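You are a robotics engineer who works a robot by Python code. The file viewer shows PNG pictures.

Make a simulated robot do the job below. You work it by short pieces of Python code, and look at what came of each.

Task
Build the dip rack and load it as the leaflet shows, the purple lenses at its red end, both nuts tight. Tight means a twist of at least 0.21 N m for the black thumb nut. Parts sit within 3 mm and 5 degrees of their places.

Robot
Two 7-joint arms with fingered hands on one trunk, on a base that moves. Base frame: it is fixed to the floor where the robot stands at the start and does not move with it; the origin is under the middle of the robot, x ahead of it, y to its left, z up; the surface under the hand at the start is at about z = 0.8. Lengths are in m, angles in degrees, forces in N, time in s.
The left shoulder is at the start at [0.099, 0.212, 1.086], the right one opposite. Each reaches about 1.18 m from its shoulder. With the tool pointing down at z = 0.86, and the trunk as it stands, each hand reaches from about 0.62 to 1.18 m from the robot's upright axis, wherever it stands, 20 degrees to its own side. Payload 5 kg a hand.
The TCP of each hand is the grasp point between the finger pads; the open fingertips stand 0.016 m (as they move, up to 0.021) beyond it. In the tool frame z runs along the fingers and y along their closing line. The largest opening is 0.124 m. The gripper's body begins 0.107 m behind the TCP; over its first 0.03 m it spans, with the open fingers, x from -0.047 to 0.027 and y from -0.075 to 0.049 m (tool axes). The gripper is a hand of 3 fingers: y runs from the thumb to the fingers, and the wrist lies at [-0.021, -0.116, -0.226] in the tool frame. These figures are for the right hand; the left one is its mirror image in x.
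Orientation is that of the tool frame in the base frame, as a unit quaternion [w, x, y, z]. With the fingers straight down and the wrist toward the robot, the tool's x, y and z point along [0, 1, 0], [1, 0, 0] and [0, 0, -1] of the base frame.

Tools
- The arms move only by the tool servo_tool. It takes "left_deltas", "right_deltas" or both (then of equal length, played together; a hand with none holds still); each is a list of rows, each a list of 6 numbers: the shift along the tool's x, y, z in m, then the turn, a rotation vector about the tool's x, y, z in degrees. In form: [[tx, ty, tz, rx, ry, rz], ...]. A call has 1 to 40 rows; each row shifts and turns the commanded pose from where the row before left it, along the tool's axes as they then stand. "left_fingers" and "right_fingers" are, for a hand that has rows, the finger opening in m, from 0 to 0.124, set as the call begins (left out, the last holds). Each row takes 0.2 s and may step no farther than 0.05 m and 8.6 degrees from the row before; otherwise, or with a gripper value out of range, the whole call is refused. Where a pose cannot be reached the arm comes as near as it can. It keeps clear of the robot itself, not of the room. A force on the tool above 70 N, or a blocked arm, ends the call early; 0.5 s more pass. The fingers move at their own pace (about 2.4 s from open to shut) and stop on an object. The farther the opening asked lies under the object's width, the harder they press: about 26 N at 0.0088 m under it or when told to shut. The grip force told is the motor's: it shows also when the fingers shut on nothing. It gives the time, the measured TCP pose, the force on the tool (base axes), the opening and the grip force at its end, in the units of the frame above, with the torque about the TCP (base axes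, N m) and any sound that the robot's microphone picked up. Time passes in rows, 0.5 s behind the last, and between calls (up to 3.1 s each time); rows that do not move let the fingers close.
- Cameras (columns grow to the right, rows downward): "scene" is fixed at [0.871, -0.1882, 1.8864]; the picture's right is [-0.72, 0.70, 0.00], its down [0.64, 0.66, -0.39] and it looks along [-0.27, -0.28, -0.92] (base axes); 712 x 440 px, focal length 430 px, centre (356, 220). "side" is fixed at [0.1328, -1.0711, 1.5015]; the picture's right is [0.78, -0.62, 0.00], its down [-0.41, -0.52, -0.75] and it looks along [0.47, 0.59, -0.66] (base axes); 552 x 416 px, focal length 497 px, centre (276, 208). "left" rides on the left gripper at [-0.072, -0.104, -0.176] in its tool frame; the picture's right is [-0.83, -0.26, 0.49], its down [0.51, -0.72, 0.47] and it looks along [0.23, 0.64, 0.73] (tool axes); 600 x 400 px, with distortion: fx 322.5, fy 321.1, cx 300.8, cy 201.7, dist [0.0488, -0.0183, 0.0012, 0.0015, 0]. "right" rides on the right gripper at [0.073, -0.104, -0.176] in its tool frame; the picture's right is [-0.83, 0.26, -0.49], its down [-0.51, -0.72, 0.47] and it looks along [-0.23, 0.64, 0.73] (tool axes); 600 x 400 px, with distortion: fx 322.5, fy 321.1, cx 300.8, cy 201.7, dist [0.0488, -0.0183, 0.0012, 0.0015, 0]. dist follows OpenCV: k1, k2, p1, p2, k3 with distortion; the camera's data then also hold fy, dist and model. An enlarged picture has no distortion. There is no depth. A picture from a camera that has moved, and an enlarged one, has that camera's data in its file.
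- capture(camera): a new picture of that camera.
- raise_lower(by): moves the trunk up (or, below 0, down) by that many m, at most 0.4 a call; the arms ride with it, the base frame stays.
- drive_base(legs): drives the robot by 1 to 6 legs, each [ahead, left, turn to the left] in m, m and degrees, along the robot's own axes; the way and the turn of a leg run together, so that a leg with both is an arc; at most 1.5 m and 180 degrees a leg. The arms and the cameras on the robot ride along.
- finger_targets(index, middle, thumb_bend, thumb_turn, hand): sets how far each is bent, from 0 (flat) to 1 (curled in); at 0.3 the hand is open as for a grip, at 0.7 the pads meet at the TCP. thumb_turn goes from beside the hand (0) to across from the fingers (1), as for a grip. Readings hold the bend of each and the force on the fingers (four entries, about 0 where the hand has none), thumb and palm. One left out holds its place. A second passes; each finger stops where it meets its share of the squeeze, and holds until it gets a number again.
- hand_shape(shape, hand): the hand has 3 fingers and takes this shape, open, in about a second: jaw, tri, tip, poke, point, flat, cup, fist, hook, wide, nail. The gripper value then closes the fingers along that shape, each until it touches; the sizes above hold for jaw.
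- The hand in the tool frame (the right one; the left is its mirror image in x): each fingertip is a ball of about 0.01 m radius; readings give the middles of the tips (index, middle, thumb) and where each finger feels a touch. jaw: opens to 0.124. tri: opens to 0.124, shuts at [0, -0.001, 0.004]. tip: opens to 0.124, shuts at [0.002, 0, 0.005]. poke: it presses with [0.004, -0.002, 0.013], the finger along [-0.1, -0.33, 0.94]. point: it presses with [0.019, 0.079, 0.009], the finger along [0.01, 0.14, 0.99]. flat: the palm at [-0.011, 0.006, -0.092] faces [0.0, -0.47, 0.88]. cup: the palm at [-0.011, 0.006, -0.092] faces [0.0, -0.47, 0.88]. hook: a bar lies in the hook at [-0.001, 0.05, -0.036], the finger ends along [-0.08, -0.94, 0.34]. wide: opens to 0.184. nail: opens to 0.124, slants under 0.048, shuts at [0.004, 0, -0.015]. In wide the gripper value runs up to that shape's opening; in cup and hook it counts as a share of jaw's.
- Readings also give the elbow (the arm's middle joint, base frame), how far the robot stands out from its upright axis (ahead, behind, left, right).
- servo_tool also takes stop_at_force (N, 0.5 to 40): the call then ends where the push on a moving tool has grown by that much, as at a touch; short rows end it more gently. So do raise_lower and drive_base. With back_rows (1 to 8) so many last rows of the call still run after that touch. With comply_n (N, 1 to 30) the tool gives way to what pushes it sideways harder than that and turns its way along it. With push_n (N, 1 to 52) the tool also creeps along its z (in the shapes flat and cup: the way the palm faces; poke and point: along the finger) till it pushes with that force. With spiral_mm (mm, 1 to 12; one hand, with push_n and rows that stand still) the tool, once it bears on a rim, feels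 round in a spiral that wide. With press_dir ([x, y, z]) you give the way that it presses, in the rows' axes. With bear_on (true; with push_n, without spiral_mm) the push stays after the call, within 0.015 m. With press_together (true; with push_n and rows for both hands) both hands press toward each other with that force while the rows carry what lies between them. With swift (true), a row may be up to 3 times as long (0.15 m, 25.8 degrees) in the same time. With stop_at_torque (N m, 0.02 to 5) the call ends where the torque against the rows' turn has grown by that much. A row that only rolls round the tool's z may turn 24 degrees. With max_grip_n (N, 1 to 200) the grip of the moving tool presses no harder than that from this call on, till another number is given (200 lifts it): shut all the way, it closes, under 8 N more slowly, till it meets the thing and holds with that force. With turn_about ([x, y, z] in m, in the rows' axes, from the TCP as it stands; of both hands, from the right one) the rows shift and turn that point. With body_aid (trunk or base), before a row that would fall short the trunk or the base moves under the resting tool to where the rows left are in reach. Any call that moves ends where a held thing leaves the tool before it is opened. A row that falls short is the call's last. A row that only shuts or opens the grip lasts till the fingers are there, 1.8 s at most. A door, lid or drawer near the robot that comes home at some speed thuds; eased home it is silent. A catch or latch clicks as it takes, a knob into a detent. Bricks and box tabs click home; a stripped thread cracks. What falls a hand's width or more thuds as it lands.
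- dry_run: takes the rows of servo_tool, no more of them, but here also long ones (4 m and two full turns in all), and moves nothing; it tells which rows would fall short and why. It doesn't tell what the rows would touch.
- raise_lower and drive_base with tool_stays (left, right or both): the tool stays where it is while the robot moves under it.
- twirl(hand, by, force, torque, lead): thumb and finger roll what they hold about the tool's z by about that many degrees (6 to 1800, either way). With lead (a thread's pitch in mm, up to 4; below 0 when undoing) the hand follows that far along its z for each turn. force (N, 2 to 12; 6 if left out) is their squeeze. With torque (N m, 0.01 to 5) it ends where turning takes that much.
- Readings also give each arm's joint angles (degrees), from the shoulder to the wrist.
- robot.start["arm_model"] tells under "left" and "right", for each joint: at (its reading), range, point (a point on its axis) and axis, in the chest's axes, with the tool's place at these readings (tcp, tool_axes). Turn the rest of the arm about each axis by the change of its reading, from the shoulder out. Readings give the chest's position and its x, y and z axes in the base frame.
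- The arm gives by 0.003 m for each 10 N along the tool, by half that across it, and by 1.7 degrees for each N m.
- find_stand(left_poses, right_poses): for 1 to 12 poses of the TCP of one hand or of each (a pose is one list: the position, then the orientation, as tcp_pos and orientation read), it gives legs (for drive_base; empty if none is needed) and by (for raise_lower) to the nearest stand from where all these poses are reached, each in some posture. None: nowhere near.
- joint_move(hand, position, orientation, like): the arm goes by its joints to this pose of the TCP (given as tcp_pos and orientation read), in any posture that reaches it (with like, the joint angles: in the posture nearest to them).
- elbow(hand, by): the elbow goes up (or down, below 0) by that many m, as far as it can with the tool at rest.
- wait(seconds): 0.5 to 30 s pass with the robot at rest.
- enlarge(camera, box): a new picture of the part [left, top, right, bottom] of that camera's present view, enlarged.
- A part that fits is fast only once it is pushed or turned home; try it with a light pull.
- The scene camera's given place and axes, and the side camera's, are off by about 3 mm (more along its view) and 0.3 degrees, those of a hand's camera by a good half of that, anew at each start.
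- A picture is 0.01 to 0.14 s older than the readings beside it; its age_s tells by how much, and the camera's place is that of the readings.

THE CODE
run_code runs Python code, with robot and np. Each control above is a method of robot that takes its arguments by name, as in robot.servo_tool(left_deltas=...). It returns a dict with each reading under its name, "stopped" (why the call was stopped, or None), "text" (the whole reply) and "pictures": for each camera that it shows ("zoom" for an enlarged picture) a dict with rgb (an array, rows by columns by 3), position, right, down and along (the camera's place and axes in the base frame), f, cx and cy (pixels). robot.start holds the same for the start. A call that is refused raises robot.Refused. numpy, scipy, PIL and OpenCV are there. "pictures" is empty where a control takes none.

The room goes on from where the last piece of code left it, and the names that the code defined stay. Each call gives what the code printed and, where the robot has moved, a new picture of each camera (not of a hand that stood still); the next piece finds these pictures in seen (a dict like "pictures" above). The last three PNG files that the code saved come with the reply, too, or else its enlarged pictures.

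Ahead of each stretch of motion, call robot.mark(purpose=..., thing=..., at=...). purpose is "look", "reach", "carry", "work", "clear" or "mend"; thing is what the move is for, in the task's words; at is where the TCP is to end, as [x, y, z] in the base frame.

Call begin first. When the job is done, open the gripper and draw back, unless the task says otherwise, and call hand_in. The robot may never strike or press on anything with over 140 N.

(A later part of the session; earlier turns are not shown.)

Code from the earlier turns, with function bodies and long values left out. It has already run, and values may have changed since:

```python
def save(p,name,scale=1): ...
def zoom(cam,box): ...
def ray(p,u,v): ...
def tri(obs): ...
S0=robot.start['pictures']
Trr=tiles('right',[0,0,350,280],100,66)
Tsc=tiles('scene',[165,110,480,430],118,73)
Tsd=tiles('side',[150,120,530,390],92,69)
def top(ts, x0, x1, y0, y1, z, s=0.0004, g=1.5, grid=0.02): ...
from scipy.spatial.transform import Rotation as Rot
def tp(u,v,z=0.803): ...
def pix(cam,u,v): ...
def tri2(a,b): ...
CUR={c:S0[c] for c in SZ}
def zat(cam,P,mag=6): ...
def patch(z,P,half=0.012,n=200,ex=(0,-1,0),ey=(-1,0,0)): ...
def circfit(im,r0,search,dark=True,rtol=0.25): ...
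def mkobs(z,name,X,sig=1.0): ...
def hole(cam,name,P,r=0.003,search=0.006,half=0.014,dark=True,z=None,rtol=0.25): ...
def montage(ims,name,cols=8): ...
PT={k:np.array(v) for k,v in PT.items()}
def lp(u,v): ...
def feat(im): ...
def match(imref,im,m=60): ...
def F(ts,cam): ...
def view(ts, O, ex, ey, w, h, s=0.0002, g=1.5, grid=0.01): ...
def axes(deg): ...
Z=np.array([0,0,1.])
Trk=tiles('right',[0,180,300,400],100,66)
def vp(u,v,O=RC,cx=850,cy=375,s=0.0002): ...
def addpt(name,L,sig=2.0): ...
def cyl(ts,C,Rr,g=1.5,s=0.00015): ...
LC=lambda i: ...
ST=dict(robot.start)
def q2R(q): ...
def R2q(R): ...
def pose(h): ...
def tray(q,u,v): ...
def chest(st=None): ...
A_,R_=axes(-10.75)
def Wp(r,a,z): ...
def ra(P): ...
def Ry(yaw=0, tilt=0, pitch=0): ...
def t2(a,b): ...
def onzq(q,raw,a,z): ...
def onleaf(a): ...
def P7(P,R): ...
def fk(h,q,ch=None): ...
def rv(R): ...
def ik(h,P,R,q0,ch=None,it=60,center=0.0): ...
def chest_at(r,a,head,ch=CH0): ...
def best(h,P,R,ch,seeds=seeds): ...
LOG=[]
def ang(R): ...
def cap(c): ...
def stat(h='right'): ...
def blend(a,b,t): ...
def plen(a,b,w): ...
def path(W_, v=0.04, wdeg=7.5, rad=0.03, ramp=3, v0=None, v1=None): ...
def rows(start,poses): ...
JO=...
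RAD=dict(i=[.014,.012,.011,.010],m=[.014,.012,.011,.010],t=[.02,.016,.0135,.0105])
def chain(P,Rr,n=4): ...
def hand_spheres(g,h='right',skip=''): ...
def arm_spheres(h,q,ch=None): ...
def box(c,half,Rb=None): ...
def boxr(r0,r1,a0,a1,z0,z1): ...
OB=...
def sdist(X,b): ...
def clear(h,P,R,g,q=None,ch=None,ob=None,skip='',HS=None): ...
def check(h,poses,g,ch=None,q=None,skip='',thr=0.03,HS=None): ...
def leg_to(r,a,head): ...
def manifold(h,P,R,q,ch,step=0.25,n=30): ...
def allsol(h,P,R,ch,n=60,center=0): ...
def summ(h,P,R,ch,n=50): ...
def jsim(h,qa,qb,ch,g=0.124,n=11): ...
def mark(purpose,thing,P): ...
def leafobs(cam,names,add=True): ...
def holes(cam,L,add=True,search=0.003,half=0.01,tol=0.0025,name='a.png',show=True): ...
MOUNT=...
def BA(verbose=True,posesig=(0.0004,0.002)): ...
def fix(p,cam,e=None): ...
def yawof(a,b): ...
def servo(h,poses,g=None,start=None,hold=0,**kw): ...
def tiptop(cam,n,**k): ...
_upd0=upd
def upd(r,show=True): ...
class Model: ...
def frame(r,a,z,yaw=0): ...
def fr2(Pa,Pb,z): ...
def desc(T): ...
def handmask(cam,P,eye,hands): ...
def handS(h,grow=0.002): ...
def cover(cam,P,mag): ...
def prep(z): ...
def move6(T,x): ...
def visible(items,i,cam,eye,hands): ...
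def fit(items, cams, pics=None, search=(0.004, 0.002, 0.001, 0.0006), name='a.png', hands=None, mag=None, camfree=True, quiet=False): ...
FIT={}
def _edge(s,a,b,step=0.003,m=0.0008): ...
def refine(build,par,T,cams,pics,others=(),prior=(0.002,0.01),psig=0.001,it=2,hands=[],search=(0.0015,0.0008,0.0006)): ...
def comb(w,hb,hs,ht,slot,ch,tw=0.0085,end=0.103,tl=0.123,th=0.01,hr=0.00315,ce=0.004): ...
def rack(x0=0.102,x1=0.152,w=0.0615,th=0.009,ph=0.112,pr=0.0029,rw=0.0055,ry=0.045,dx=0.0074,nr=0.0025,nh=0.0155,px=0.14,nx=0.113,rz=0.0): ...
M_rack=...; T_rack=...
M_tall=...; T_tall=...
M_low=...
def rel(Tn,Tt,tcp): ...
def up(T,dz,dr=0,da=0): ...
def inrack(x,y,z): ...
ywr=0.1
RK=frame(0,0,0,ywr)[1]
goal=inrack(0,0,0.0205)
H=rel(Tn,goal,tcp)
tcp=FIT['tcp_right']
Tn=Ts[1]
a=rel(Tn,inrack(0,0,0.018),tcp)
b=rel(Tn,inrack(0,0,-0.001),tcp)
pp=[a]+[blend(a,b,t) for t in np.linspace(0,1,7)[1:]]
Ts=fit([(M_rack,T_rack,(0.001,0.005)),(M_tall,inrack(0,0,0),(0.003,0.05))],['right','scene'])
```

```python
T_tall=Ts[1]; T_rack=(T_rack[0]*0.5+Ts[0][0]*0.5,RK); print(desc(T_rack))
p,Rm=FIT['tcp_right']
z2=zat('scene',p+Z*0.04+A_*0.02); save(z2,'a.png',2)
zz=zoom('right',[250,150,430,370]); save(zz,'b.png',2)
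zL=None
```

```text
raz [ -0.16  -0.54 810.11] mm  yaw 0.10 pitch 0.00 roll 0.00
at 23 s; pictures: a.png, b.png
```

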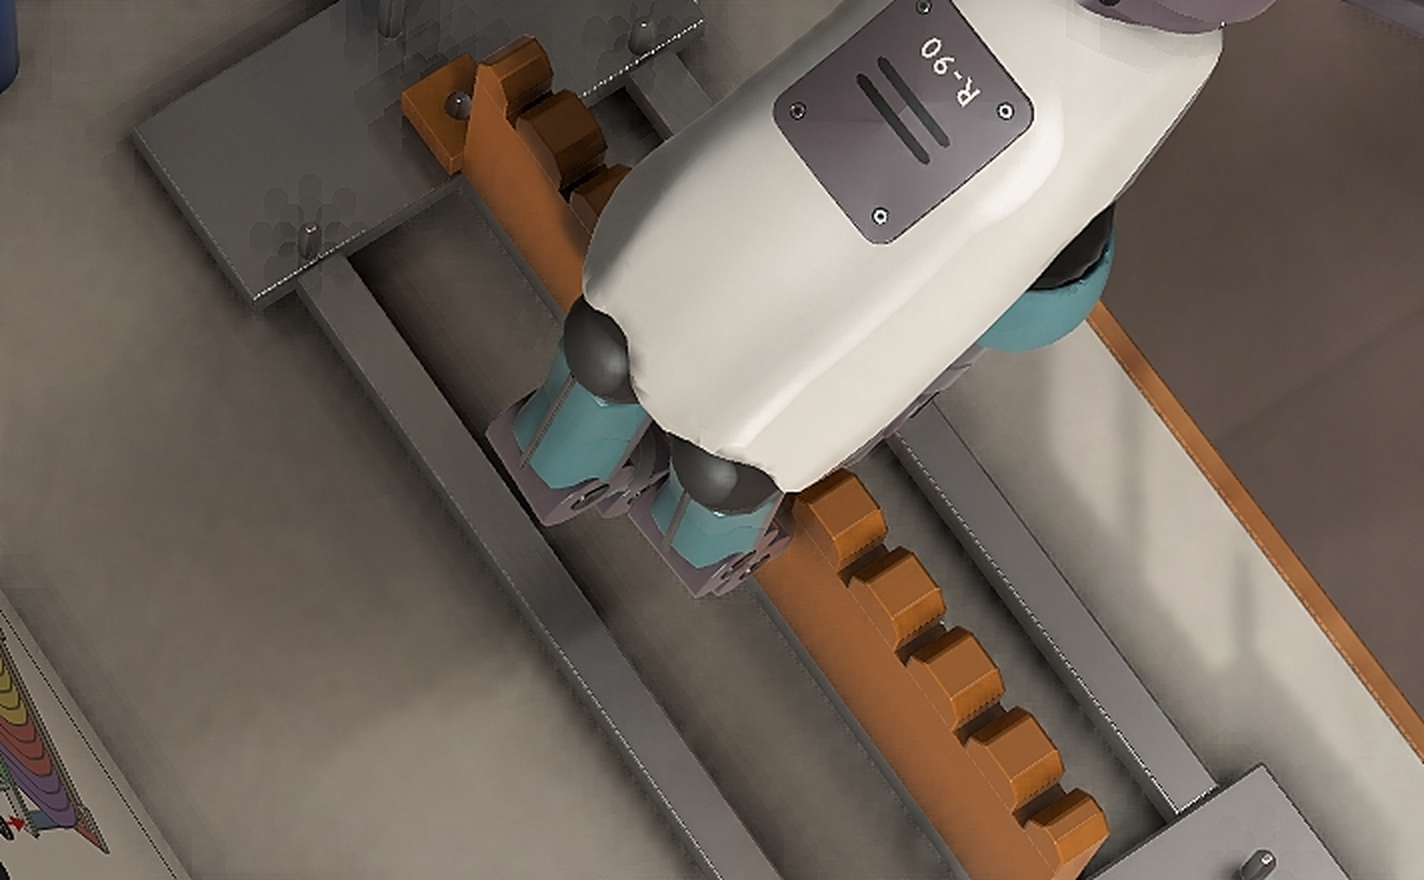

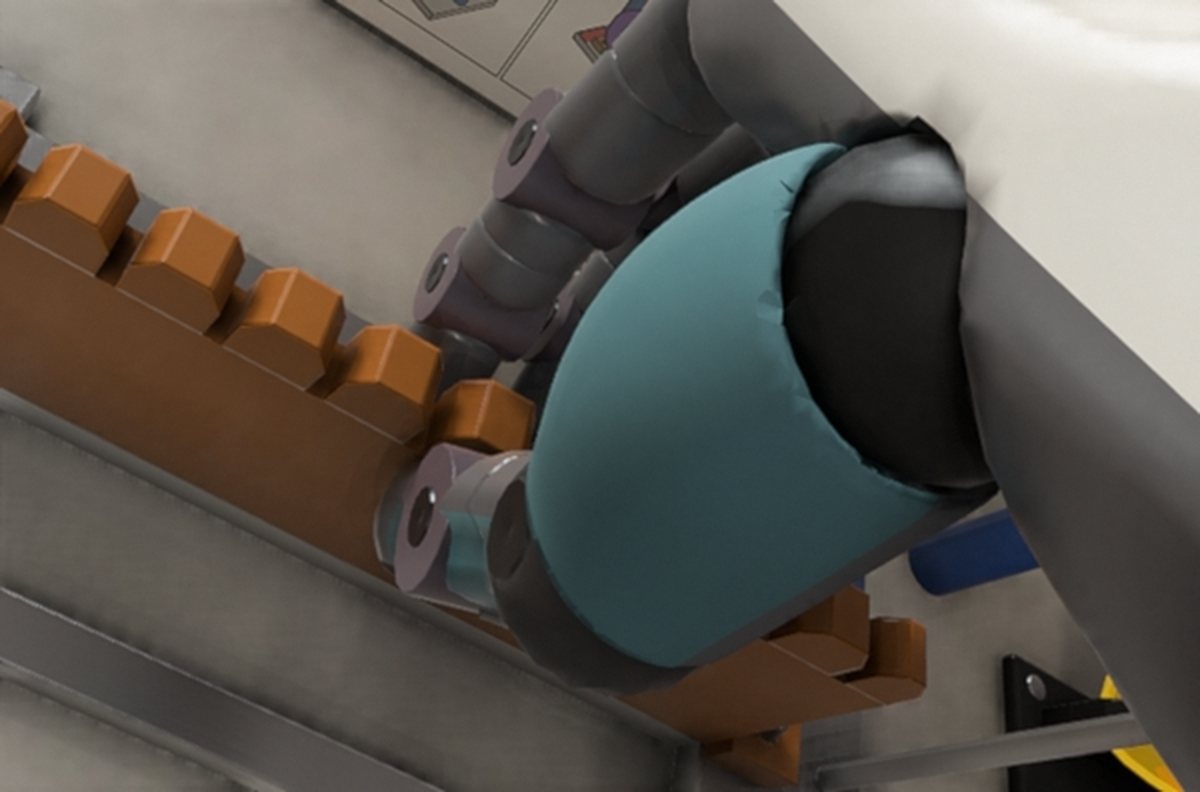

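```python
p,Rm=FIT['tcp_right']; qh=dict(zz,**{k:FIT['Q']['right'][k] for k in('position','right','down','along')}); q2=fix(z2,'scene')
def tl(q,u,v,ax,val):
    o,d=ray(q,u/2,v/2); o=Rm.T@(o-p);d=Rm.T@d; return o+d*(val-o[ax])/d[ax]
for n,a,b in [('iPIP',(738,568),(520,142)),('iDIP',(762,557),(437,272)),('tIP',(921,407),(421,515)),('mDIP',(636,492),(549,318))]:
    X,e=tri([(q2,a[0]/2,a[1]/2),(qh,b[0]/2,b[1]/2)]); print(n,Rm.T@(X-p),e)
print('mPIP',tl(q2,590,497,2,-0.043),tl(q2,590,497,0,-0.0055))
print('iMCP',tl(q2,722,468,0,0.012),tl(q2,722,468,2,-0.1),'mMCP',tl(q2,605,350,0,-0.017),tl(q2,605,350,2,-0.103))
for x in(0.010,0.012,0.014): print('tMCP',tl(qh,508,540,0,x))
print('thumb outer',tl(q2,1050,345,2,-0.085),tl(q2,1110,270,2,-0.09))
```

```text
iPIP [ 0.0229  0.0317 -0.0398] [0.1, 0.1]
iDIP [ 0.0198  0.0189 -0.0132] [0.6, 0.6]
tIP [ 0.0112 -0.0263 -0.0175] [0.3, 0.3]
mDIP [-0.0077  0.0299 -0.0038] [0.0, 0.0]
mPIP [-0.0041  0.049  -0.043 ] [-0.0055  0.0472 -0.0361]
iMCP [ 0.012   0.0341 -0.0797] [ 0.0158  0.0401 -0.1   ] mMCP [-0.017   0.0427 -0.0911] [-0.0143  0.0461 -0.103 ]
tMCP [ 0.01   -0.0384 -0.0476]
tMCP [ 0.012  -0.0404 -0.0517]
tMCP [ 0.014  -0.0425 -0.0559]
thumb outer [ 0.0268 -0.0321 -0.085 ] [ 0.0217 -0.0493 -0.09  ]
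at 23 s; pictures: none, as the robot has not moved
```

```python
JM=dict(i=[(.012,.037,-.095),(.0105,.046,-.0437),(.009,.0377,-.0114),(.0076,.027,.005)],m=[(-.016,.046,-.102),(-.0165,.061,-.044),(-.0165,.046,-.009),(-.016,.028,.005)],t=[(0,-.035,-.11),(0,-.047,-.057),(0,-.039,-.0184),(0,-.0273,.003)])
JC=dict(i=[(.012,.037,-.095),(.0105,.032,-.040),(.009,.019,-.012),(.008,.010,.005)],m=[(-.016,.046,-.102),(-.0165,.048,-.040),(-.0165,.028,-.007),(-.016,.010,.005)],t=[(0,-.035,-.11),(0,-.040,-.054),(0,-.024,-.017),(0,-.011,.003)])
RAD['t']=[.02,.0145,.013,.0105]
def finger(k,b):
    B=np.array([0.3,0.59,0.7]); J=np.array([JO[k],JM[k],JC[k]]); i=0 if b<0.59 else 1
    return J[i]+(J[i+1]-J[i])*(b-B[i])/(B[i+1]-B[i])
_body=hand_spheres(0.1,'right',skip='imt')
def hand_spheres(g,h='right',skip='',bends=None):
    b=bends or dict.fromkeys('imt',0.7-0.4*g/0.124); S=[];N=[]
    for k in 'imt':
        if k in skip: continue
        c=chain(finger(k,b[k]),RAD[k]); S+=c;N+=[k]*len(c)
    S=np.vstack([S,_body[0]]) if S else _body[0].copy(); N=N+_body[1]
    if h=='left': S[:,0]*=-1
    return S,N
OB['table']=boxr(-1,1.3,-0.098,0.43,0.76,0.8); OB['leafbase']=boxr(-0.109,0.3125,0.144,0.337,0.8,0.804)
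OB['tall']=boxr(-0.103,0.103,-0.0067,0.0055,0.81,0.8795)
OB['combA']=boxr(0.332,0.341,0.11,0.325,0.8,0.8255); OB['green']=box([0.4415,0.2525,0.804],[0.0085,0.15,0.004],Rot.from_rotvec([0,0,np.radians(-5.55)]).as_matrix())
for n in ['Anear','Afar','Bnear','Bfar','Gnear','Gfar']: print(n,ra(PT[n]))
T_B=fr2(PT['Bnear'],PT['Bfar'],0.8005); T_A=fr2(PT['Anear'],PT['Afar'],0.8005); print(desc(T_A),desc(T_B))
ywB=yawof(PT['Bnear'],PT['Bfar']); tcp=FIT['tcp_right']
HB=(Wp(0.395,0.255,0.875),Ry(ywB))
pp=path([tcp,(Wp(0,0,0.955),Ry(0)),(Wp(0.2,0.03,0.97),Ry(35)),(Wp(0.41,0.13,0.94),Ry(80)),(Wp(0.405,0.235,0.90),Ry(ywB)),HB],v=0.045,rad=[0.035,0.1,0.07,0.04])
check('right',pp,0.03)
d=robot.dry_run(right_deltas=rows(tcp,pp)); print(d['text'])
```

```text
Anear [0.3376 0.1041 0.8105]
Afar [0.3355 0.33   0.8105]
Bnear [0.3864 0.1315 0.8104]
Bfar [0.3797 0.3575 0.8105]
Gnear [0.4283 0.1135 0.8084]
Gfar [0.4551 0.3922 0.8084]
raz [336.53 217.06 800.5 ] mm  yaw 90.54 pitch 0.00 roll 0.00 raz [383.02 244.53 800.5 ] mm  yaw 91.70 pitch 0.00 roll 0.00
19 rows; ik err 0.0000 margin 24 q [123.  33. -77.  40. 116. -91. -83.] {'leaflet': (24, 'm', 15), 'tall': (7, 't', 0)}
every row is in reach
right fingertips at the last pose, as now bent (base frame): [[0.719, -0.758, 0.864], [0.742, -0.762, 0.864], [0.723, -0.785, 0.866]]
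at 23 s; pictures: scene, side
```

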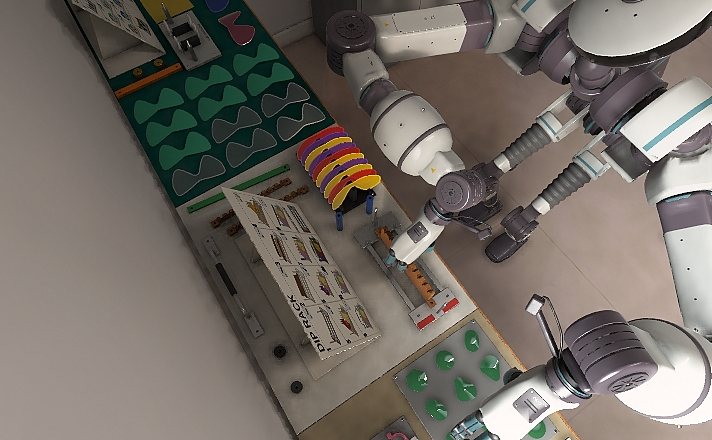

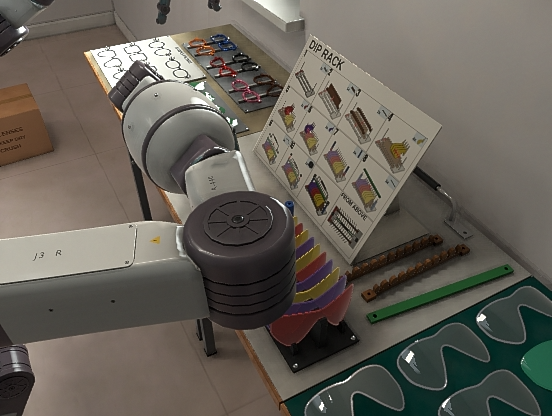

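```python
def grip(h,g,n=1,**k): return upd(robot.servo_tool(**{h+'_deltas':[[0.]*6]*n,h+'_fingers':float(g)},**k))
mark('clear','tall comb',pp[3][0])
grip('right',0.028); stat()
mark('reach','low comb',HB[0])
r=servo('right',pp,start=tcp); stat(); print(ra(ST['right_elbow']))
```

```text
t 25.6 stopped: None | right joints allow a turn about the tool's z of: [90.0, -250.0]
right raz [0.0003 0.0009 0.8661] ang [ 0.04 -1.19 -0.54] F [ 0.1 -0.1 -0.4] M [0.02, 0.0, -0.01] gap 0.0297 grip 0.0 
   q [128.6, 25.1, -92.4, 118.0, 53.4, -90.4, 93.2] bend [0.61, 0.61, 0.6, 1.0] ff [0.1, 0.1, 0.0, 0.0, 0.0, 0.0] 
   tips [[0.0083, 0.0231, 0.0057], [-0.0164, 0.0239, 0.0051], [0.0005, -0.0254, 0.0029]] jaw
t 29.8 stopped: None | right joints allow a turn about the tool's z of: [230.0, -20.0]
right raz [0.395  0.2543 0.8692] ang [91.69 -0.43  0.38] F [-0.1 -0.2  0.2] M [-0.02, 0.01, -0.02] gap 0.03 grip 0.1 
   q [121.5, 32.7, -75.1, 39.4, 115.3, -91.7, -83.7] bend [0.61, 0.61, 0.6, 1.0] ff [0.0, 0.0, 0.0, 0.1, 0.1, 0.0] 
   tips [[0.0084, 0.0231, 0.0045], [-0.0164, 0.0239, 0.0051], [0.0005, -0.0254, 0.0029]] jaw
[ 0.5207 -0.1635  1.0638]
at 30 s; pictures: scene, right, side
```

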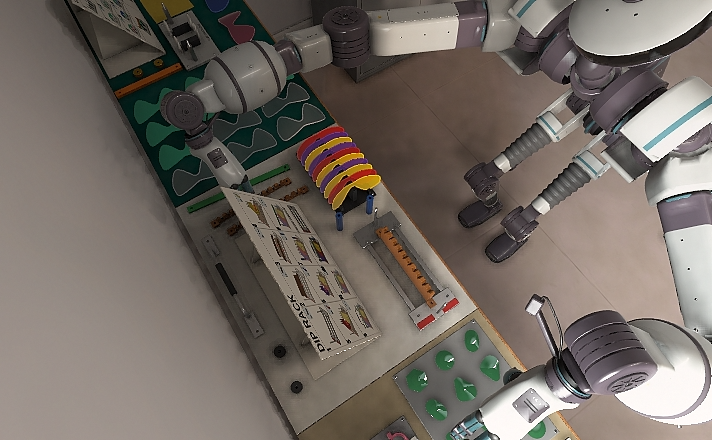

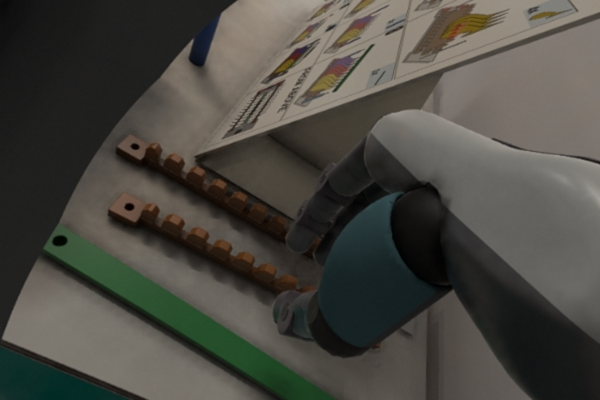

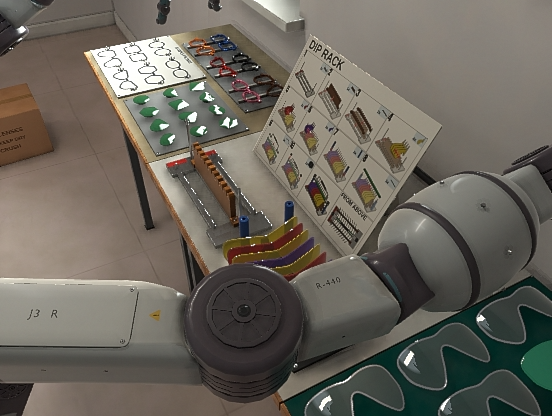

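```python
def campose(h):
    c=CUR[h]; Rc=np.stack([c['right'],c['down'],c['along']],1); a,_,b=np.linalg.svd(Rc); Rc=a@b
    t,Rm_=MOUNT[h]; R=Rc@Rm_.T; return c['position']-R@t,R
def mount_from(st,pics,h):
    p=np.array(st[h+'_tcp_pos']);R=q2R(st[h+'_orientation']);c=pics[h];Rc=np.stack([c['right'],c['down'],c['along']],1); a,_,b=np.linalg.svd(R.T@Rc); return R.T@(c['position']-p),a@b
for h in('right','left'): MOUNT[h]=mount_from(robot.start,S0,h); print(MOUNT[h])
p,R=campose('right'); print(ra(p),ang(R)); print(mount_from(ST,CUR,'right')[0]); print(mount_from(ST,seen,'right')[0])
print(ST['chest position'],ST['chest axes'],ST['trunk travel left (down, up)']); print(ra(fk('right',ST['right_joint angles'])[0]))
def bar(L=0.15,w=0.0085,h=0.008,hr=0.00375,hx=0.14):
    m=Model(); m.box(-L,L,-w,w,0,h,step=0.005)
    for s in(-1,1): m.circle((s*hx,0,h),hr)
    return m
T_G=fr2(PT['Gnear'],PT['Gfar'],0.8004)
par_g,T_G,M_bar=refine(bar,dict(L=0.15,w=0.0085,h=0.008,hr=0.00375,hx=0.14),T_G,['scene','side','right'],{'scene':Tsc,'side':Tsd,'right':Trr+Trk})
Ts=fit([(M_low,T_A,None),(M_low,T_B,None),(M_bar,T_G,None)],['right'])
```

```text
(array([ 0.0726, -0.1034, -0.1763]), array([[-0.8291, -0.5084, -0.2328],
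       [ 0.2629, -0.7218,  0.6402],
       [-0.4935,  0.4696,  0.7321]]))
(array([-0.0716, -0.1041, -0.177 ]), array([[-0.8308,  0.5066,  0.2303],
       [-0.2613, -0.7205,  0.6423],
       [ 0.4914,  0.4735,  0.731 ]]))
[0.397  0.2534 0.8673] [91.5741 -0.4635  0.502 ]
[ 0.0733 -0.1054 -0.1745]
[ 0.0733 -0.1054 -0.1745]
[-0.0537, -0.3012, 1.0988] [[0.7939, -0.1512, -0.589], [0.187, 0.9824, -0.0002], [0.5786, -0.1099, 0.8081]] [-0.276, 0.288]
[0.3959 0.2538 0.8678]
{'L': np.float64(150.81), 'w': np.float64(8.85), 'h': np.float64(7.74), 'hr': np.float64(3.63), 'hx': np.float64(139.93)} raz [441.9  252.91 800.48] mm  yaw 84.52 pitch 0.00 roll -1.03
{('right', 0): (172, 0.16), ('right', 1): (163, 0.18), ('right', 2): (135, 0.11)}
right true - read: raz [ 0.57 -0.03  2.47] rot [-0.15  0.22  0.09]
at 30 s; pictures: a.png
```

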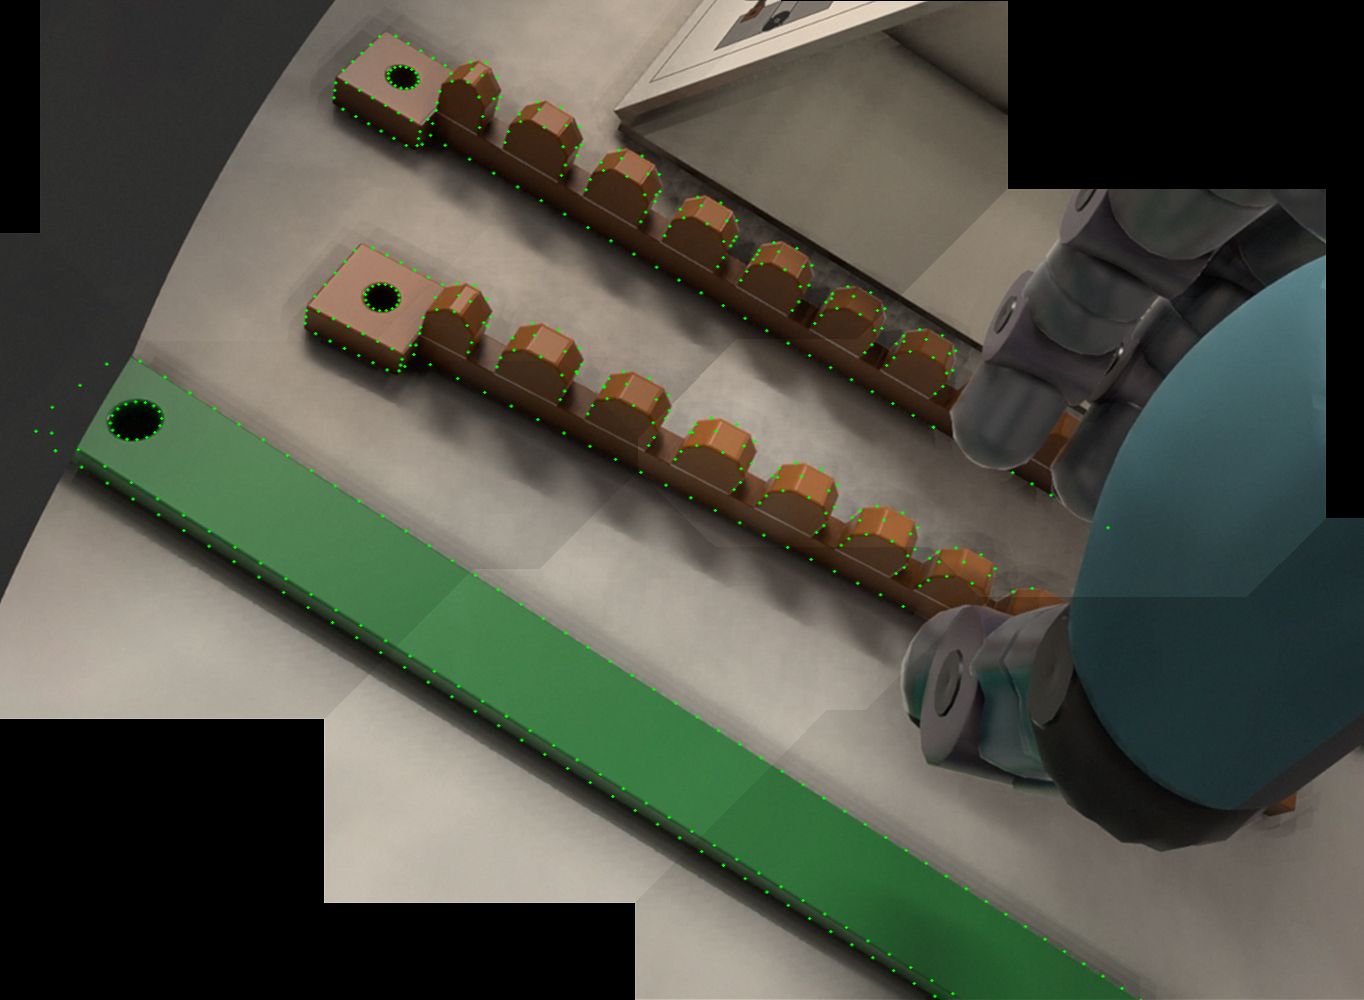

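```python
MS={'right':[mount_from(robot.start,S0,'right'),mount_from(ST,CUR,'right')],'left':[mount_from(robot.start,S0,'left'),mount_from(ST,CUR,'left')]}
NOM={'right':np.array([0.073,-0.104,-0.176]),'left':np.array([-0.072,-0.104,-0.176])}
def remount():
    for h in MS:
        t=np.mean([m[0] for m in MS[h]],0); MOUNT[h]=(np.clip(t,NOM[h]-0.0005,NOM[h]+0.0005),Rot.from_matrix([m[1] for m in MS[h]]).mean().as_matrix())
def upd(r,show=True):
    _upd0(r,show)
    for c in('right','left'):
        cap(c); MS[c].append(mount_from(ST,CUR,c))
    remount(); return r
remount()
def true(h):
    # TCP from the hand camera's fitted pose
    j=len(FIT['x'])//6-len(FIT['hc'])+FIT['hc'].index(h); k=FIT['x'][6*j:6*j+6]; z=FIT['pics'][h][0]; Rc=np.stack([z[a] for a in('right','down','along')],1); p,R=campose(h)
    return p+Rc@k[:3],Rot.from_rotvec(Rc@k[3:]).as_matrix()@R
def est(h):
    a=pose(h);b=campose(h); return blend(a,b,0.4)
def show(T): return 'raz %s ang %s'%((ra(T[0])*1000).round(1),ang(T[1]).round(2))
print(show(true('right')),show(est('right')))
def ft(h='right',**k): return upd(robot.finger_targets(hand=h,**k))
mark('reach','low comb',Wp(0.375,0.25,0.82))
r=ft(index=0.78,middle=0.78,thumb_bend=0.45); stat(); print(r['text'])
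save(zoom('right',[230,130,430,380]),'b.png',2)
```

```text
raz [396.6 253.8 870.6] ang [91.72 -0.68  0.58] raz [395.4 254.1 868.8] ang [91.66 -0.44  0.4 ]
t 31.0 stopped: None | 
right raz [0.395  0.2542 0.8697] ang [91.46 -0.2   0.36] F [-0.7  1.1  0.1] M [0.0, -0.03, -0.02] gap 0.028 grip 0.1 
   q [121.5, 32.9, -75.1, 39.8, 115.1, -91.5, -83.4] bend [0.78, 0.78, 0.57, 1.0] ff [0.0, 0.1, 0.0, 0.0, 0.0, 0.0] 
   tips [[0.0085, -0.0097, -0.0109], [-0.0148, -0.0081, -0.0145], [-0.0033, -0.0487, 0.0044]] fingers
t: 31.0
left_tcp_pos: [0.7033, -0.0289, 1.079]
left_orientation: [-0.001, 0.707, 0.707, -0.001]
left_contact_force: [-0.5, 0.4, -0.4]
left_mean force: [-0.08, -0.12, 0.01]
left_moment: [-0.04, 0.0, 0.0]
left_finger_gap: 0.1239
left_finger_force: 0.1
left_shape: jaw
left_bend: [0.3, 0.3, 0.3, 0.97]
left_finger forces: [0.0, 0.0, 0.0, 0.1, 0.0, 0.1]
left_fingertips: [[-0.0093, 0.0708, 0.0041], [0.0162, 0.0716, 0.0054], [0.0, -0.0719, 0.0019]]
left_joint angles: [111.3, 59.7, -42.2, 102.8, 62.0, -99.0, 39.6]
left_elbow: [0.3354, 0.2521, 1.0474]
right_tcp_pos: [0.7255, -0.7697, 0.8697]
right_orientation: [-0.003, 0.081, 0.997, 0.002]
right_contact_force: [1.2, 0.5, 0.1]
right_mean force: [-0.09, -0.33, -0.05]
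right_moment: [0.0, -0.03, -0.02]
right_finger_gap: 0.028
right_finger_force: 0.1
right_shape: fingers
right_bend: [0.78, 0.78, 0.57, 1.0]
right_finger forces: [0.0, 0.1, 0.0, 0.0, 0.0, 0.0]
right_fingertips: [[0.0085, -0.0097, -0.0109], [-0.0148, -0.0081, -0.0145], [-0.0033, -0.0487, 0.0044]]
right_joint angles: [121.5, 32.9, -75.1, 39.8, 115.1, -91.5, -83.4]
right_elbow: [0.2919, -0.8172, 1.0623]
trunk travel left (down, up): [-0.276, 0.288]
robot x, y, heading: [-0.1351, -0.2844, -10.8]
stands out: [1.005, 0.297, 0.707, 0.559]
chest position: [-0.0539, -0.3014, 1.0988]
chest axes: [[0.794, -0.1511, -0.5889], [0.1869, 0.9824, 0.0], [0.5785, -0.1101, 0.8082]]
at 31 s; pictures: scene, side, b.png
```

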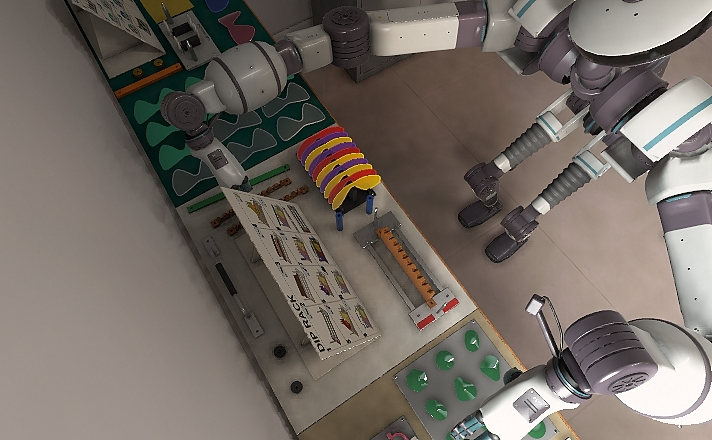

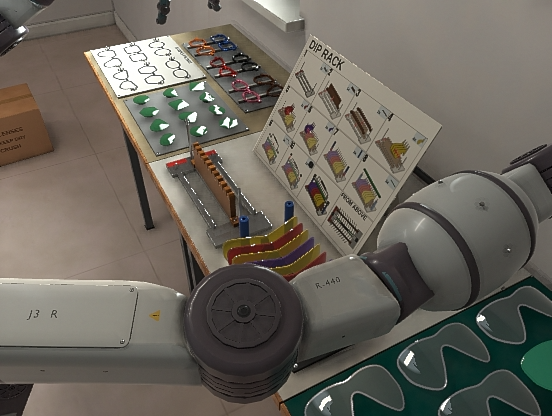

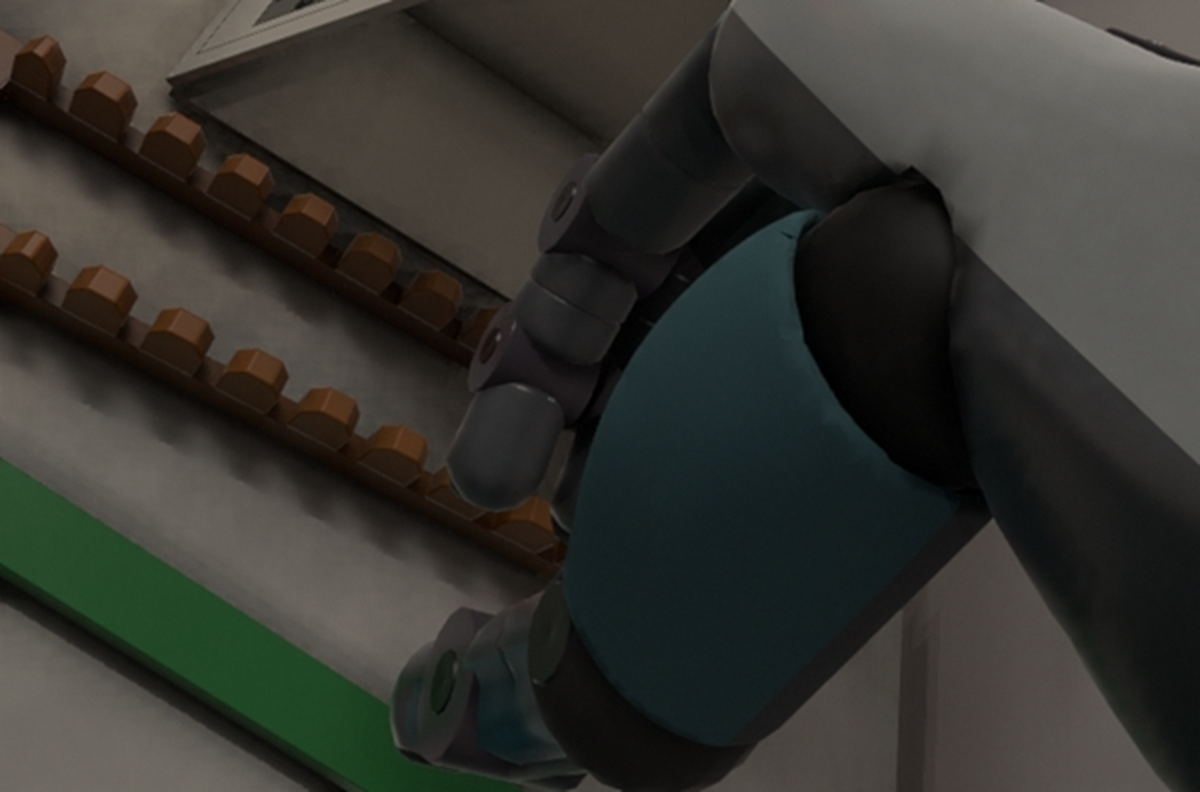

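```python
JK=dict(i=[(.012,.037,-.095),(.0105,.031,-.040),(.009,.008,-.017),(.0085,-.0097,-.011)],m=[(-.016,.046,-.102),(-.0165,.042,-.040),(-.0165,.012,-.017),(-.015,-.008,-.0145)],t=[(0,-.035,-.11),(0,-.035,-.054),(0,-.013,-.02),(0,.007,-.005)])
def finger(k,b):
    B=np.array([0.3,0.59,0.7,0.78]); J=np.array([JO[k],JM[k],JC[k],JK[k]]); i=0 if b<0.59 else 1 if b<0.7 else 2
    return J[i]+(J[i+1]-J[i])*(b-B[i])/(B[i+1]-B[i])
p,Rm=est('right'); zz=zoom('right',[230,130,430,380]); qh=fix(zz,'right'); pc,Rc_=campose('right'); p,Rm=pc,Rc_
for n,b,x in [('iPIP',(563,203),0.0225),('iDIP',(490,347),0.0195),('tIP',(445,681),0.009),('tMCP',(548,635),0.012)]: print(n,tl(qh,*b,0,x))
r=ft(index=0.72,middle=0.72,thumb_bend=0.57); stat()
def pinch_pose(Pw,yaw,tilt,pc,pitch=0):
    R=Ry(yaw,tilt,pitch); return Pw-R@np.array(pc),R
print(Ry(0,12)[:,2]@A_)
```

```text
iPIP [ 0.0225  0.027  -0.0407]
iDIP [ 0.0195  0.0052 -0.0189]
tIP [ 0.009  -0.0545 -0.02  ]
tMCP [ 0.012  -0.0552 -0.0562]
t 32.1 stopped: None | 
right raz [0.3949 0.2543 0.8697] ang [91.46 -0.2   0.36] F [-0.3 -0.1  0.2] M [0.0, 0.01, -0.01] gap 0.0208 grip 0.0 
   q [121.5, 32.9, -75.1, 39.8, 115.1, -91.5, -83.4] bend [0.73, 0.72, 0.6, 1.0] ff [0.0, 0.0, 0.0, 0.0, 0.0, 0.0] 
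   tips [[0.0082, 0.0022, 0.001], [-0.015, 0.0051, -0.0002], [-0.0009, -0.033, 0.0038]] fingers
-0.2079116908177593
at 32 s; pictures: scene, right, side, 362_zoom.png
```

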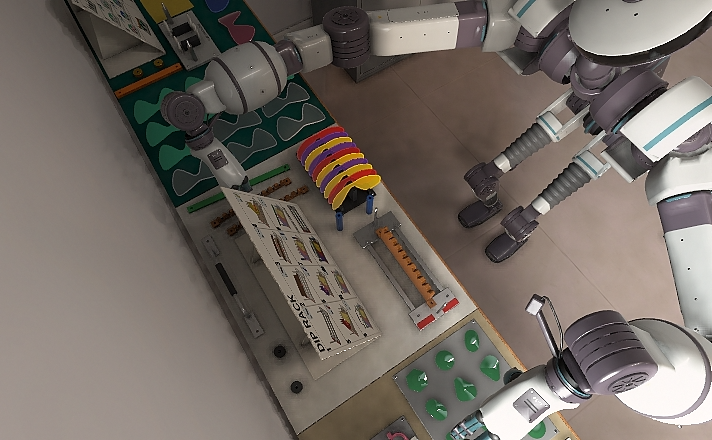

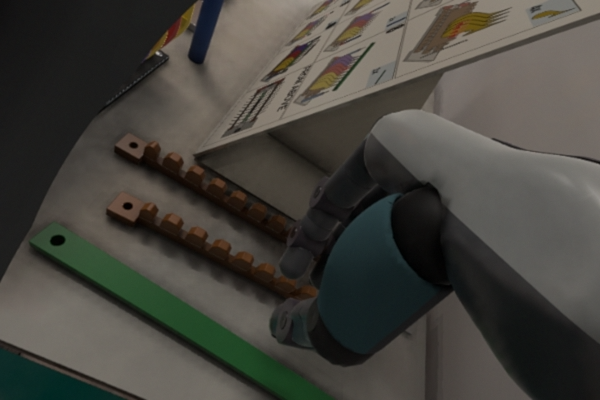

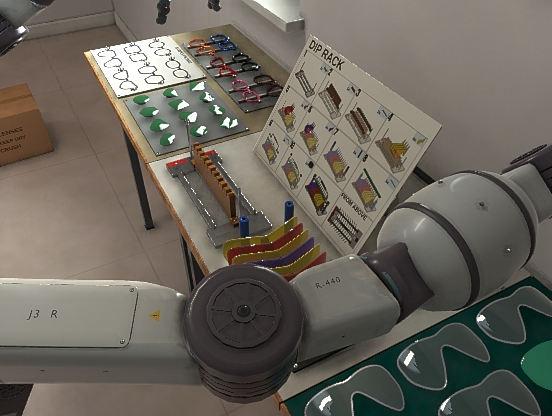

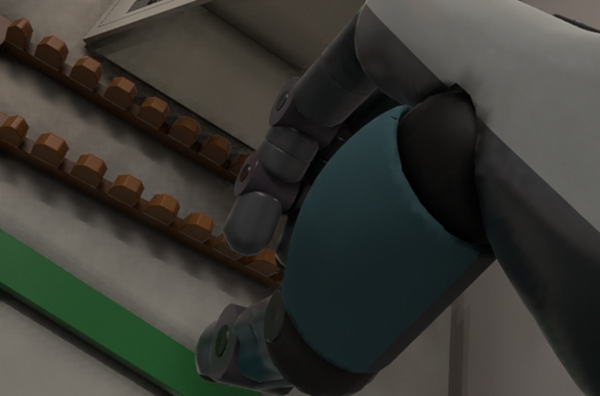

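```python
OB['combA']=box([0.3365,0.217,0.813],[0.0036,0.103,0.0128],Rot.from_rotvec([0,0,np.radians(0.54)]).as_matrix())
def onpart(T,x,y,z): return T[0]+T[1]@np.array([x,y,z])
def rep(h,T,g,thr=0.02,q=None,ch=None,HS=None,skip=''):
    qq,e,m=ik(h,*T,np.array(ST[h+'_joint angles']) if q is None else q,ch,center=0.3,it=30)
    print(show(T),'ik %.4f m%.0f'%(e,m),{k:(round(v[0]*1000,1),v[1]) for k,v in clear(h,*T,g,qq,ch,HS=HS,skip=skip).items() if v[0]<thr}); return qq
PC=[0,-0.001,0.0038]
GB=pinch_pose(onpart(T_B,0.003,-0.001,0.0172),ywB,-12,PC); rep('right',GB,0.018)
ywA=yawof(PT['Anear'],PT['Afar'])
ob_=OB.pop('combA')
for x,t,pt in[(0.043,0,0),(0.043,-3,0),(0.043,0,-5),(0.063,0,0),(0.043,0,5)]: rep('right',pinch_pose(onpart(T_A,x,0,0.0172),ywA,t,PC,pt),0.018)
OB['combA']=ob_
def placed(Tpart,G,Tgoal): return rel(Tpart,Tgoal,G)
def roll(T,deg): return T[0],T[1]@Rot.from_rotvec([np.radians(deg),0,0]).as_matrix()
for rl in(8,10,12):
  for dz in(0.009,0.006): rep('right',rel(T_B,roll(inrack(-0.0075,-0.045,dz),rl),GB),0.008)
GA=pinch_pose(onpart(T_A,0.043,0,0.0172),ywA,0,PC)
for rl in(-10,-12): rep('right',rel(T_A,roll(inrack(-0.0075,0.045,0.009),rl),GA),0.008)
```

```text
raz [383.7 247.6 821.6] ang [ 91.7 -12.    0. ] ik 0.0000 m25 {'table': (np.float64(4.1), 't'), 'combA': (np.float64(3.4), 'm'), 'green': (np.float64(14.4), 't')}
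raz [335.1 260.1 821.5] ang [90.54  0.    0.  ] ik 0.0000 m30 {'leaflet': (np.float64(3.7), 'palm'), 'leafbase': (np.float64(2.8), 'm'), 'table': (np.float64(6.5), 'i')}
raz [335.3 260.1 821.5] ang [90.54 -3.    0.  ] ik 0.0000 m30 {'leaflet': (np.float64(4.9), 'palm'), 'leafbase': (np.float64(3.9), 'm'), 'table': (np.float64(7.0), 't')}
raz [335.1 259.7 821.5] ang [90.54 -0.   -5.  ] ik 0.0000 m35 {'leaflet': (np.float64(-4.5), 'palm'), 'leafbase': (np.float64(2.4), 'i'), 'table': (np.float64(5.8), 'i')}
raz [334.9 280.1 821.5] ang [90.54  0.    0.  ] ik 0.0000 m28 {'leafbase': (np.float64(2.8), 'm'), 'table': (np.float64(6.5), 'i')}
raz [335.1 260.4 821.5] ang [90.54  0.    5.  ] ik 0.0000 m24 {'leaflet': (np.float64(12.5), 'palm'), 'leafbase': (np.float64(1.5), 'm'), 'table': (np.float64(5.1), 'm')}
raz [ -4.6 -49.3 839.9] ang [  0.1 -20.    0. ] ik 0.0000 m13 {'tall': (np.float64(0.2), 'm')}
raz [ -4.6 -49.3 836.9] ang [  0.1 -20.    0. ] ik 0.0000 m12 {'table': (np.float64(18.5), 't'), 'tall': (np.float64(-0.9), 'm')}
raz [ -4.6 -50.  839.8] ang [  0.1 -22.   -0. ] ik 0.0000 m11 {'tall': (np.float64(2.2), 'm')}
raz [ -4.6 -50.  836.8] ang [  0.1 -22.   -0. ] ik 0.0000 m11 {'table': (np.float64(17.9), 't'), 'tall': (np.float64(1.7), 'm')}
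raz [ -4.6 -50.7 839.6] ang [  0.1 -24.    0. ] ik 0.0000 m9 {'tall': (np.float64(4.3), 'm')}
raz [ -4.6 -50.7 836.6] ang [  0.1 -24.    0. ] ik 0.0000 m9 {'table': (np.float64(17.3), 't'), 'tall': (np.float64(4.2), 'm')}
raz [ 35.3  49.2 839.6] ang [ 0.1 10.   0. ] ik 0.0000 m32 {'tall': (np.float64(2.2), 't')}
raz [ 35.3  49.9 839.4] ang [ 0.1 12.  -0. ] ik 0.0000 m32 {'tall': (np.float64(4.4), 't')}
at 32 s; pictures: none, as the robot has not moved
```

```python
Ts=fit([(M_low,T_A,None),(M_low,T_B,None),(M_bar,T_G,None)],['right'],name=None); tcp=blend(true('right'),est('right'),0.3); print(show(tcp))
pp=path([tcp,up(GB,0.028),GB],v=0.014,wdeg=4,rad=0.008,ramp=2); check('right',pp,0.018,thr=0.01)
mark('reach','low comb',GB[0])
r=servo('right',pp,g=0.018,start=tcp,stop_at_force=5); stat()
Ts=fit([(M_low,T_A,None),(M_low,T_B,(0.002,0.02)),(M_bar,T_G,None)],['right']); print(show(true('right')),show(GB))
```

```text
{('right', 0): (174, 0.19), ('right', 1): (152, 0.19), ('right', 2): (143, 0.08)}
right true - read: raz [ 0.07 -0.76  0.61] rot [-0.02  0.09  0.07]
raz [395.9 254.2 870.2] ang [91.55 -0.31  0.34]
7 rows; ik err 0.0000 margin 23 q [115.  33. -70.  37. 123. -90. -89.] {'table': (4, 't', 6), 'combA': (3, 'm', 6)}
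t 34.8 stopped: None | right joints allow a turn about the tool's z of: [240.0, -10.0]
right raz [0.3833 0.2476 0.8212] ang [ 91.64 -11.74   0.01] F [-0.4 -1.2  0.2] M [-0.06, 0.0, 0.01] gap 0.0166 grip 0.0 
   q [115.4, 33.4, -70.8, 37.5, 122.8, -89.9, -88.7] bend [0.64, 0.65, 0.65, 1.0] ff [0.0, 0.0, 0.1, 0.0, 1.1, 0.1] 
   tips [[0.008, 0.0193, 0.005], [-0.0157, 0.018, 0.0052], [-0.0004, -0.0209, 0.0044]] jaw
{('right', 0): (157, 0.14), ('right', 1): (198, 0.13), ('right', 2): (122, 0.05)}
item 1 raz [382.91 244.66 800.4 ] mm  yaw 91.85 pitch 0.10 roll 0.03 sd [0.09 0.21 0.27] [0.44 0.15 0.09]
right true - read: raz [-0.05 -0.24  1.47] rot [ 0.    0.09 -0.  ]
raz [383.2 247.9 822.9] ang [ 91.64 -11.88   0.1 ] raz [383.7 247.6 821.6] ang [ 91.7 -12.    0. ]
at 35 s; pictures: scene, right, side, a.png
```

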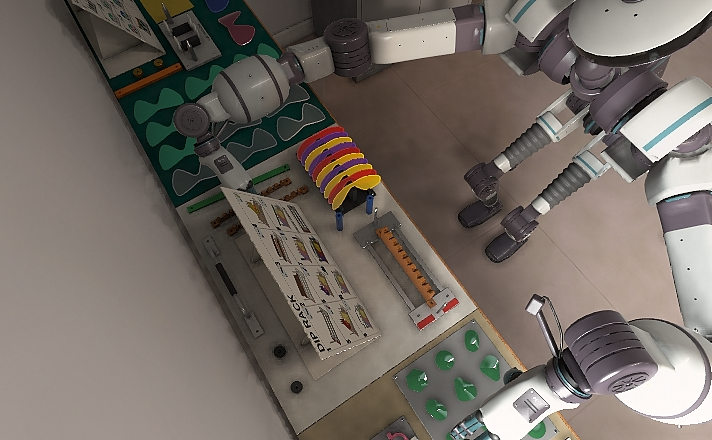

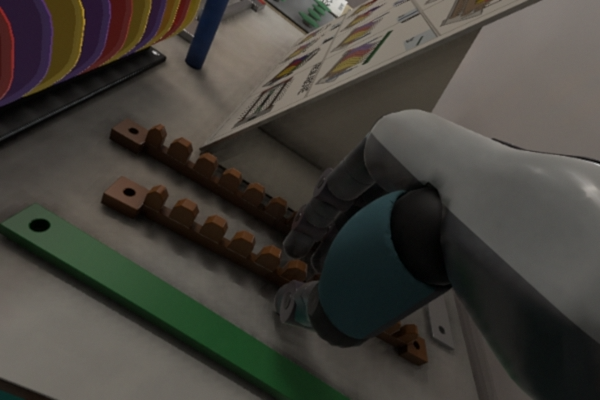

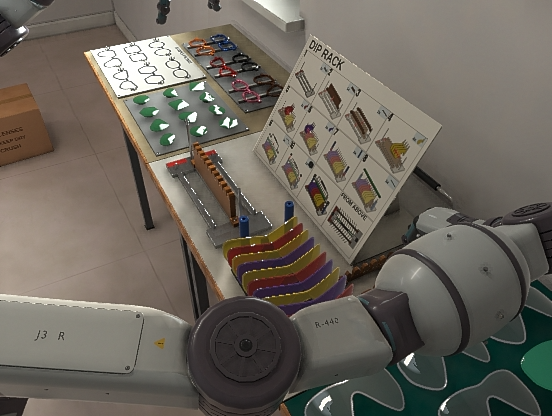

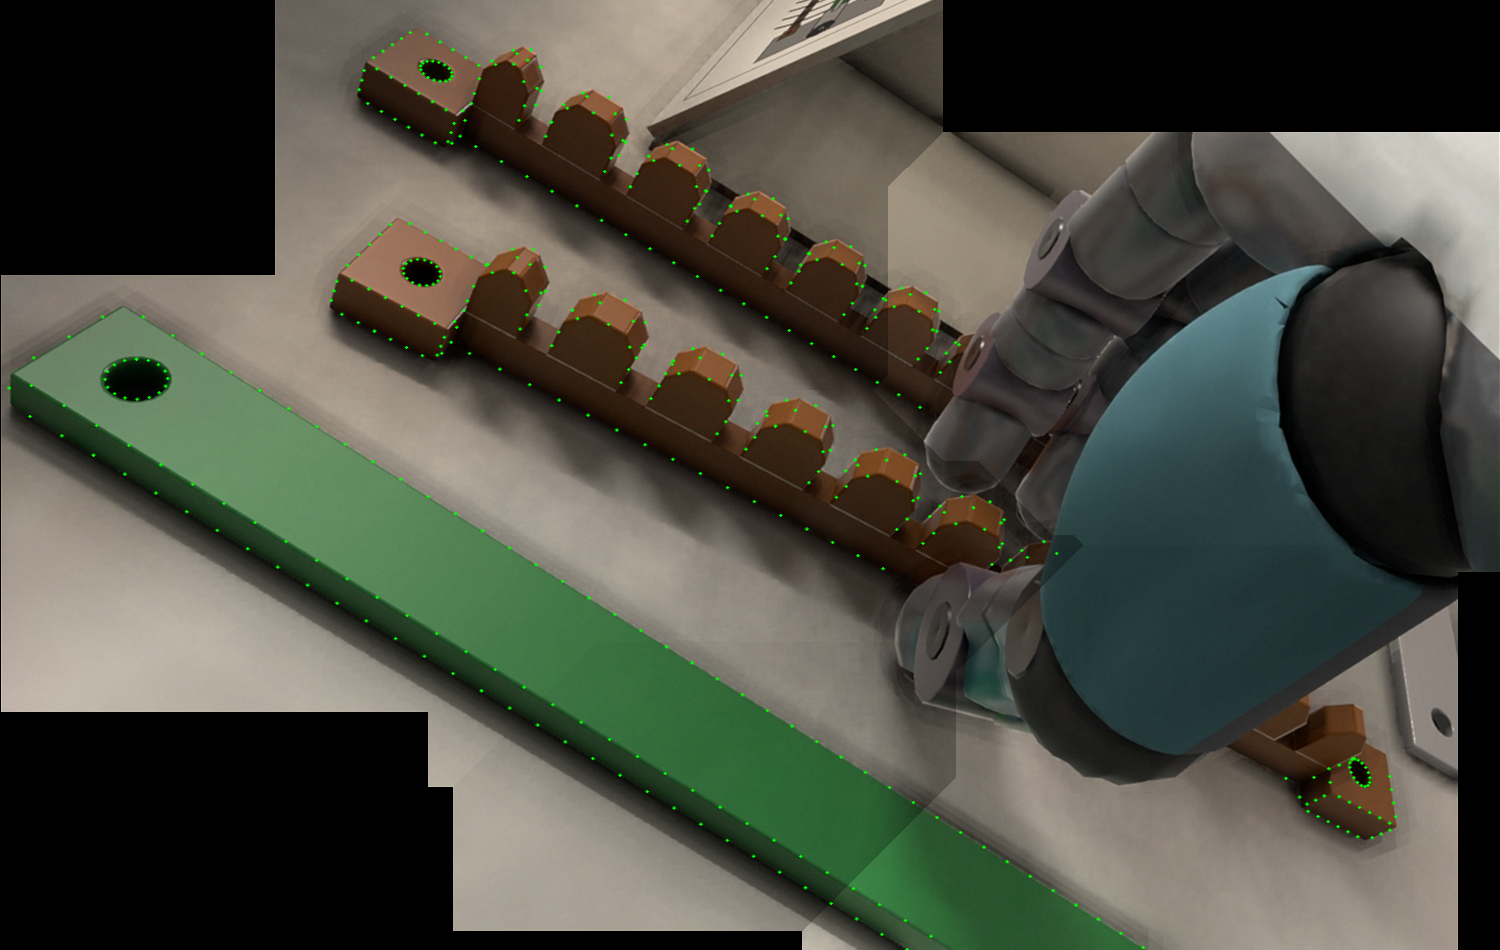

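```python
print([l for l in LOG[-1]['text'].split('\n') if l.startswith('right')])
mark('reach','low comb',GB[0])
r=grip('right',0.0,2,max_grip_n=18); stat(); print([l for l in r['text'].split('\n') if 'touch' in l or 'mean' in l])
Ts=fit([(M_low,T_A,None),(M_low,T_B,(0.003,0.1)),(M_bar,T_G,None)],['right']); print(show(true('right')))
```

```text
['right_tcp_pos: [0.7212, -0.757, 0.8212]', 'right_orientation: [0.008, 0.079, 0.992, 0.102]', 'right_contact_force: [-1.1, 0.6, 0.2]', 'right_moment: [-0.06, 0.0, 0.01]', 'right_finger_gap: 0.0166', 'right_finger_force: 0.0', 'right_shape: jaw', 'right_bend: [0.64, 0.65, 0.65, 1.0]', 'right_finger forces: [0.0, 0.0, 0.1, 0.0, 1.1, 0.1]', 'right_fingertips: [[0.008, 0.0193, 0.005], [-0.0157, 0.018, 0.0052], [-0.0004, -0.0209, 0.0044]]', 'right_touch: [-, -, [0.0051, -0.024, 0.0165]]', 'right_joint angles: [115.4, 33.4, -70.8, 37.5, 122.8, -89.9, -88.7]', 'right_elbow: [0.2854, -0.8206, 1.023]', "right joints allow a turn about the tool's z of: [240.0, -10.0]"]
t 36.1 stopped: None | right joints allow a turn about the tool's z of: [240.0, -10.0]
right raz [0.3838 0.2475 0.8207] ang [ 91.63 -11.73   0.13] F [ 0.6  0.4 -0.3] M [-0.01, 0.0, 0.02] gap 0.0024 grip 18.0 
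   q [115.4, 33.4, -70.8, 37.5, 122.8, -89.9, -88.7] bend [0.7, 0.69, 0.69, 1.0] ff [11.7, 4.9, 0.0, 0.1, 16.9, 0.0] 
   tips [[0.008, 0.0094, 0.0055], [-0.016, 0.0127, 0.0041], [-0.0004, -0.011, 0.0031]] jaw
['left_mean force: [0.06, 0.06, -0.11]', 'right_mean force: [-0.08, 0.11, 0.4]', 'right_touch: [[0.008, 0.0027, 0.0043], [-0.0161, 0.0048, 0.003], [-0.0001, -0.0041, 0.0043]]']
{('right', 0): (159, 0.15), ('right', 1): (109, 0.21), ('right', 2): (123, 0.05)}
item 1 raz [382.03 244.9  801.77] mm  yaw 92.47 pitch 0.50 roll 6.92 sd [0.12 0.27 0.32] [0.8  0.21 0.12]
right true - read: raz [0.38 0.09 0.97] rot [0.04 0.09 0.07]
raz [383.7 247.8 822. ] ang [ 91.59 -11.84   0.07]
at 36 s; pictures: scene, right, side, a.png
```

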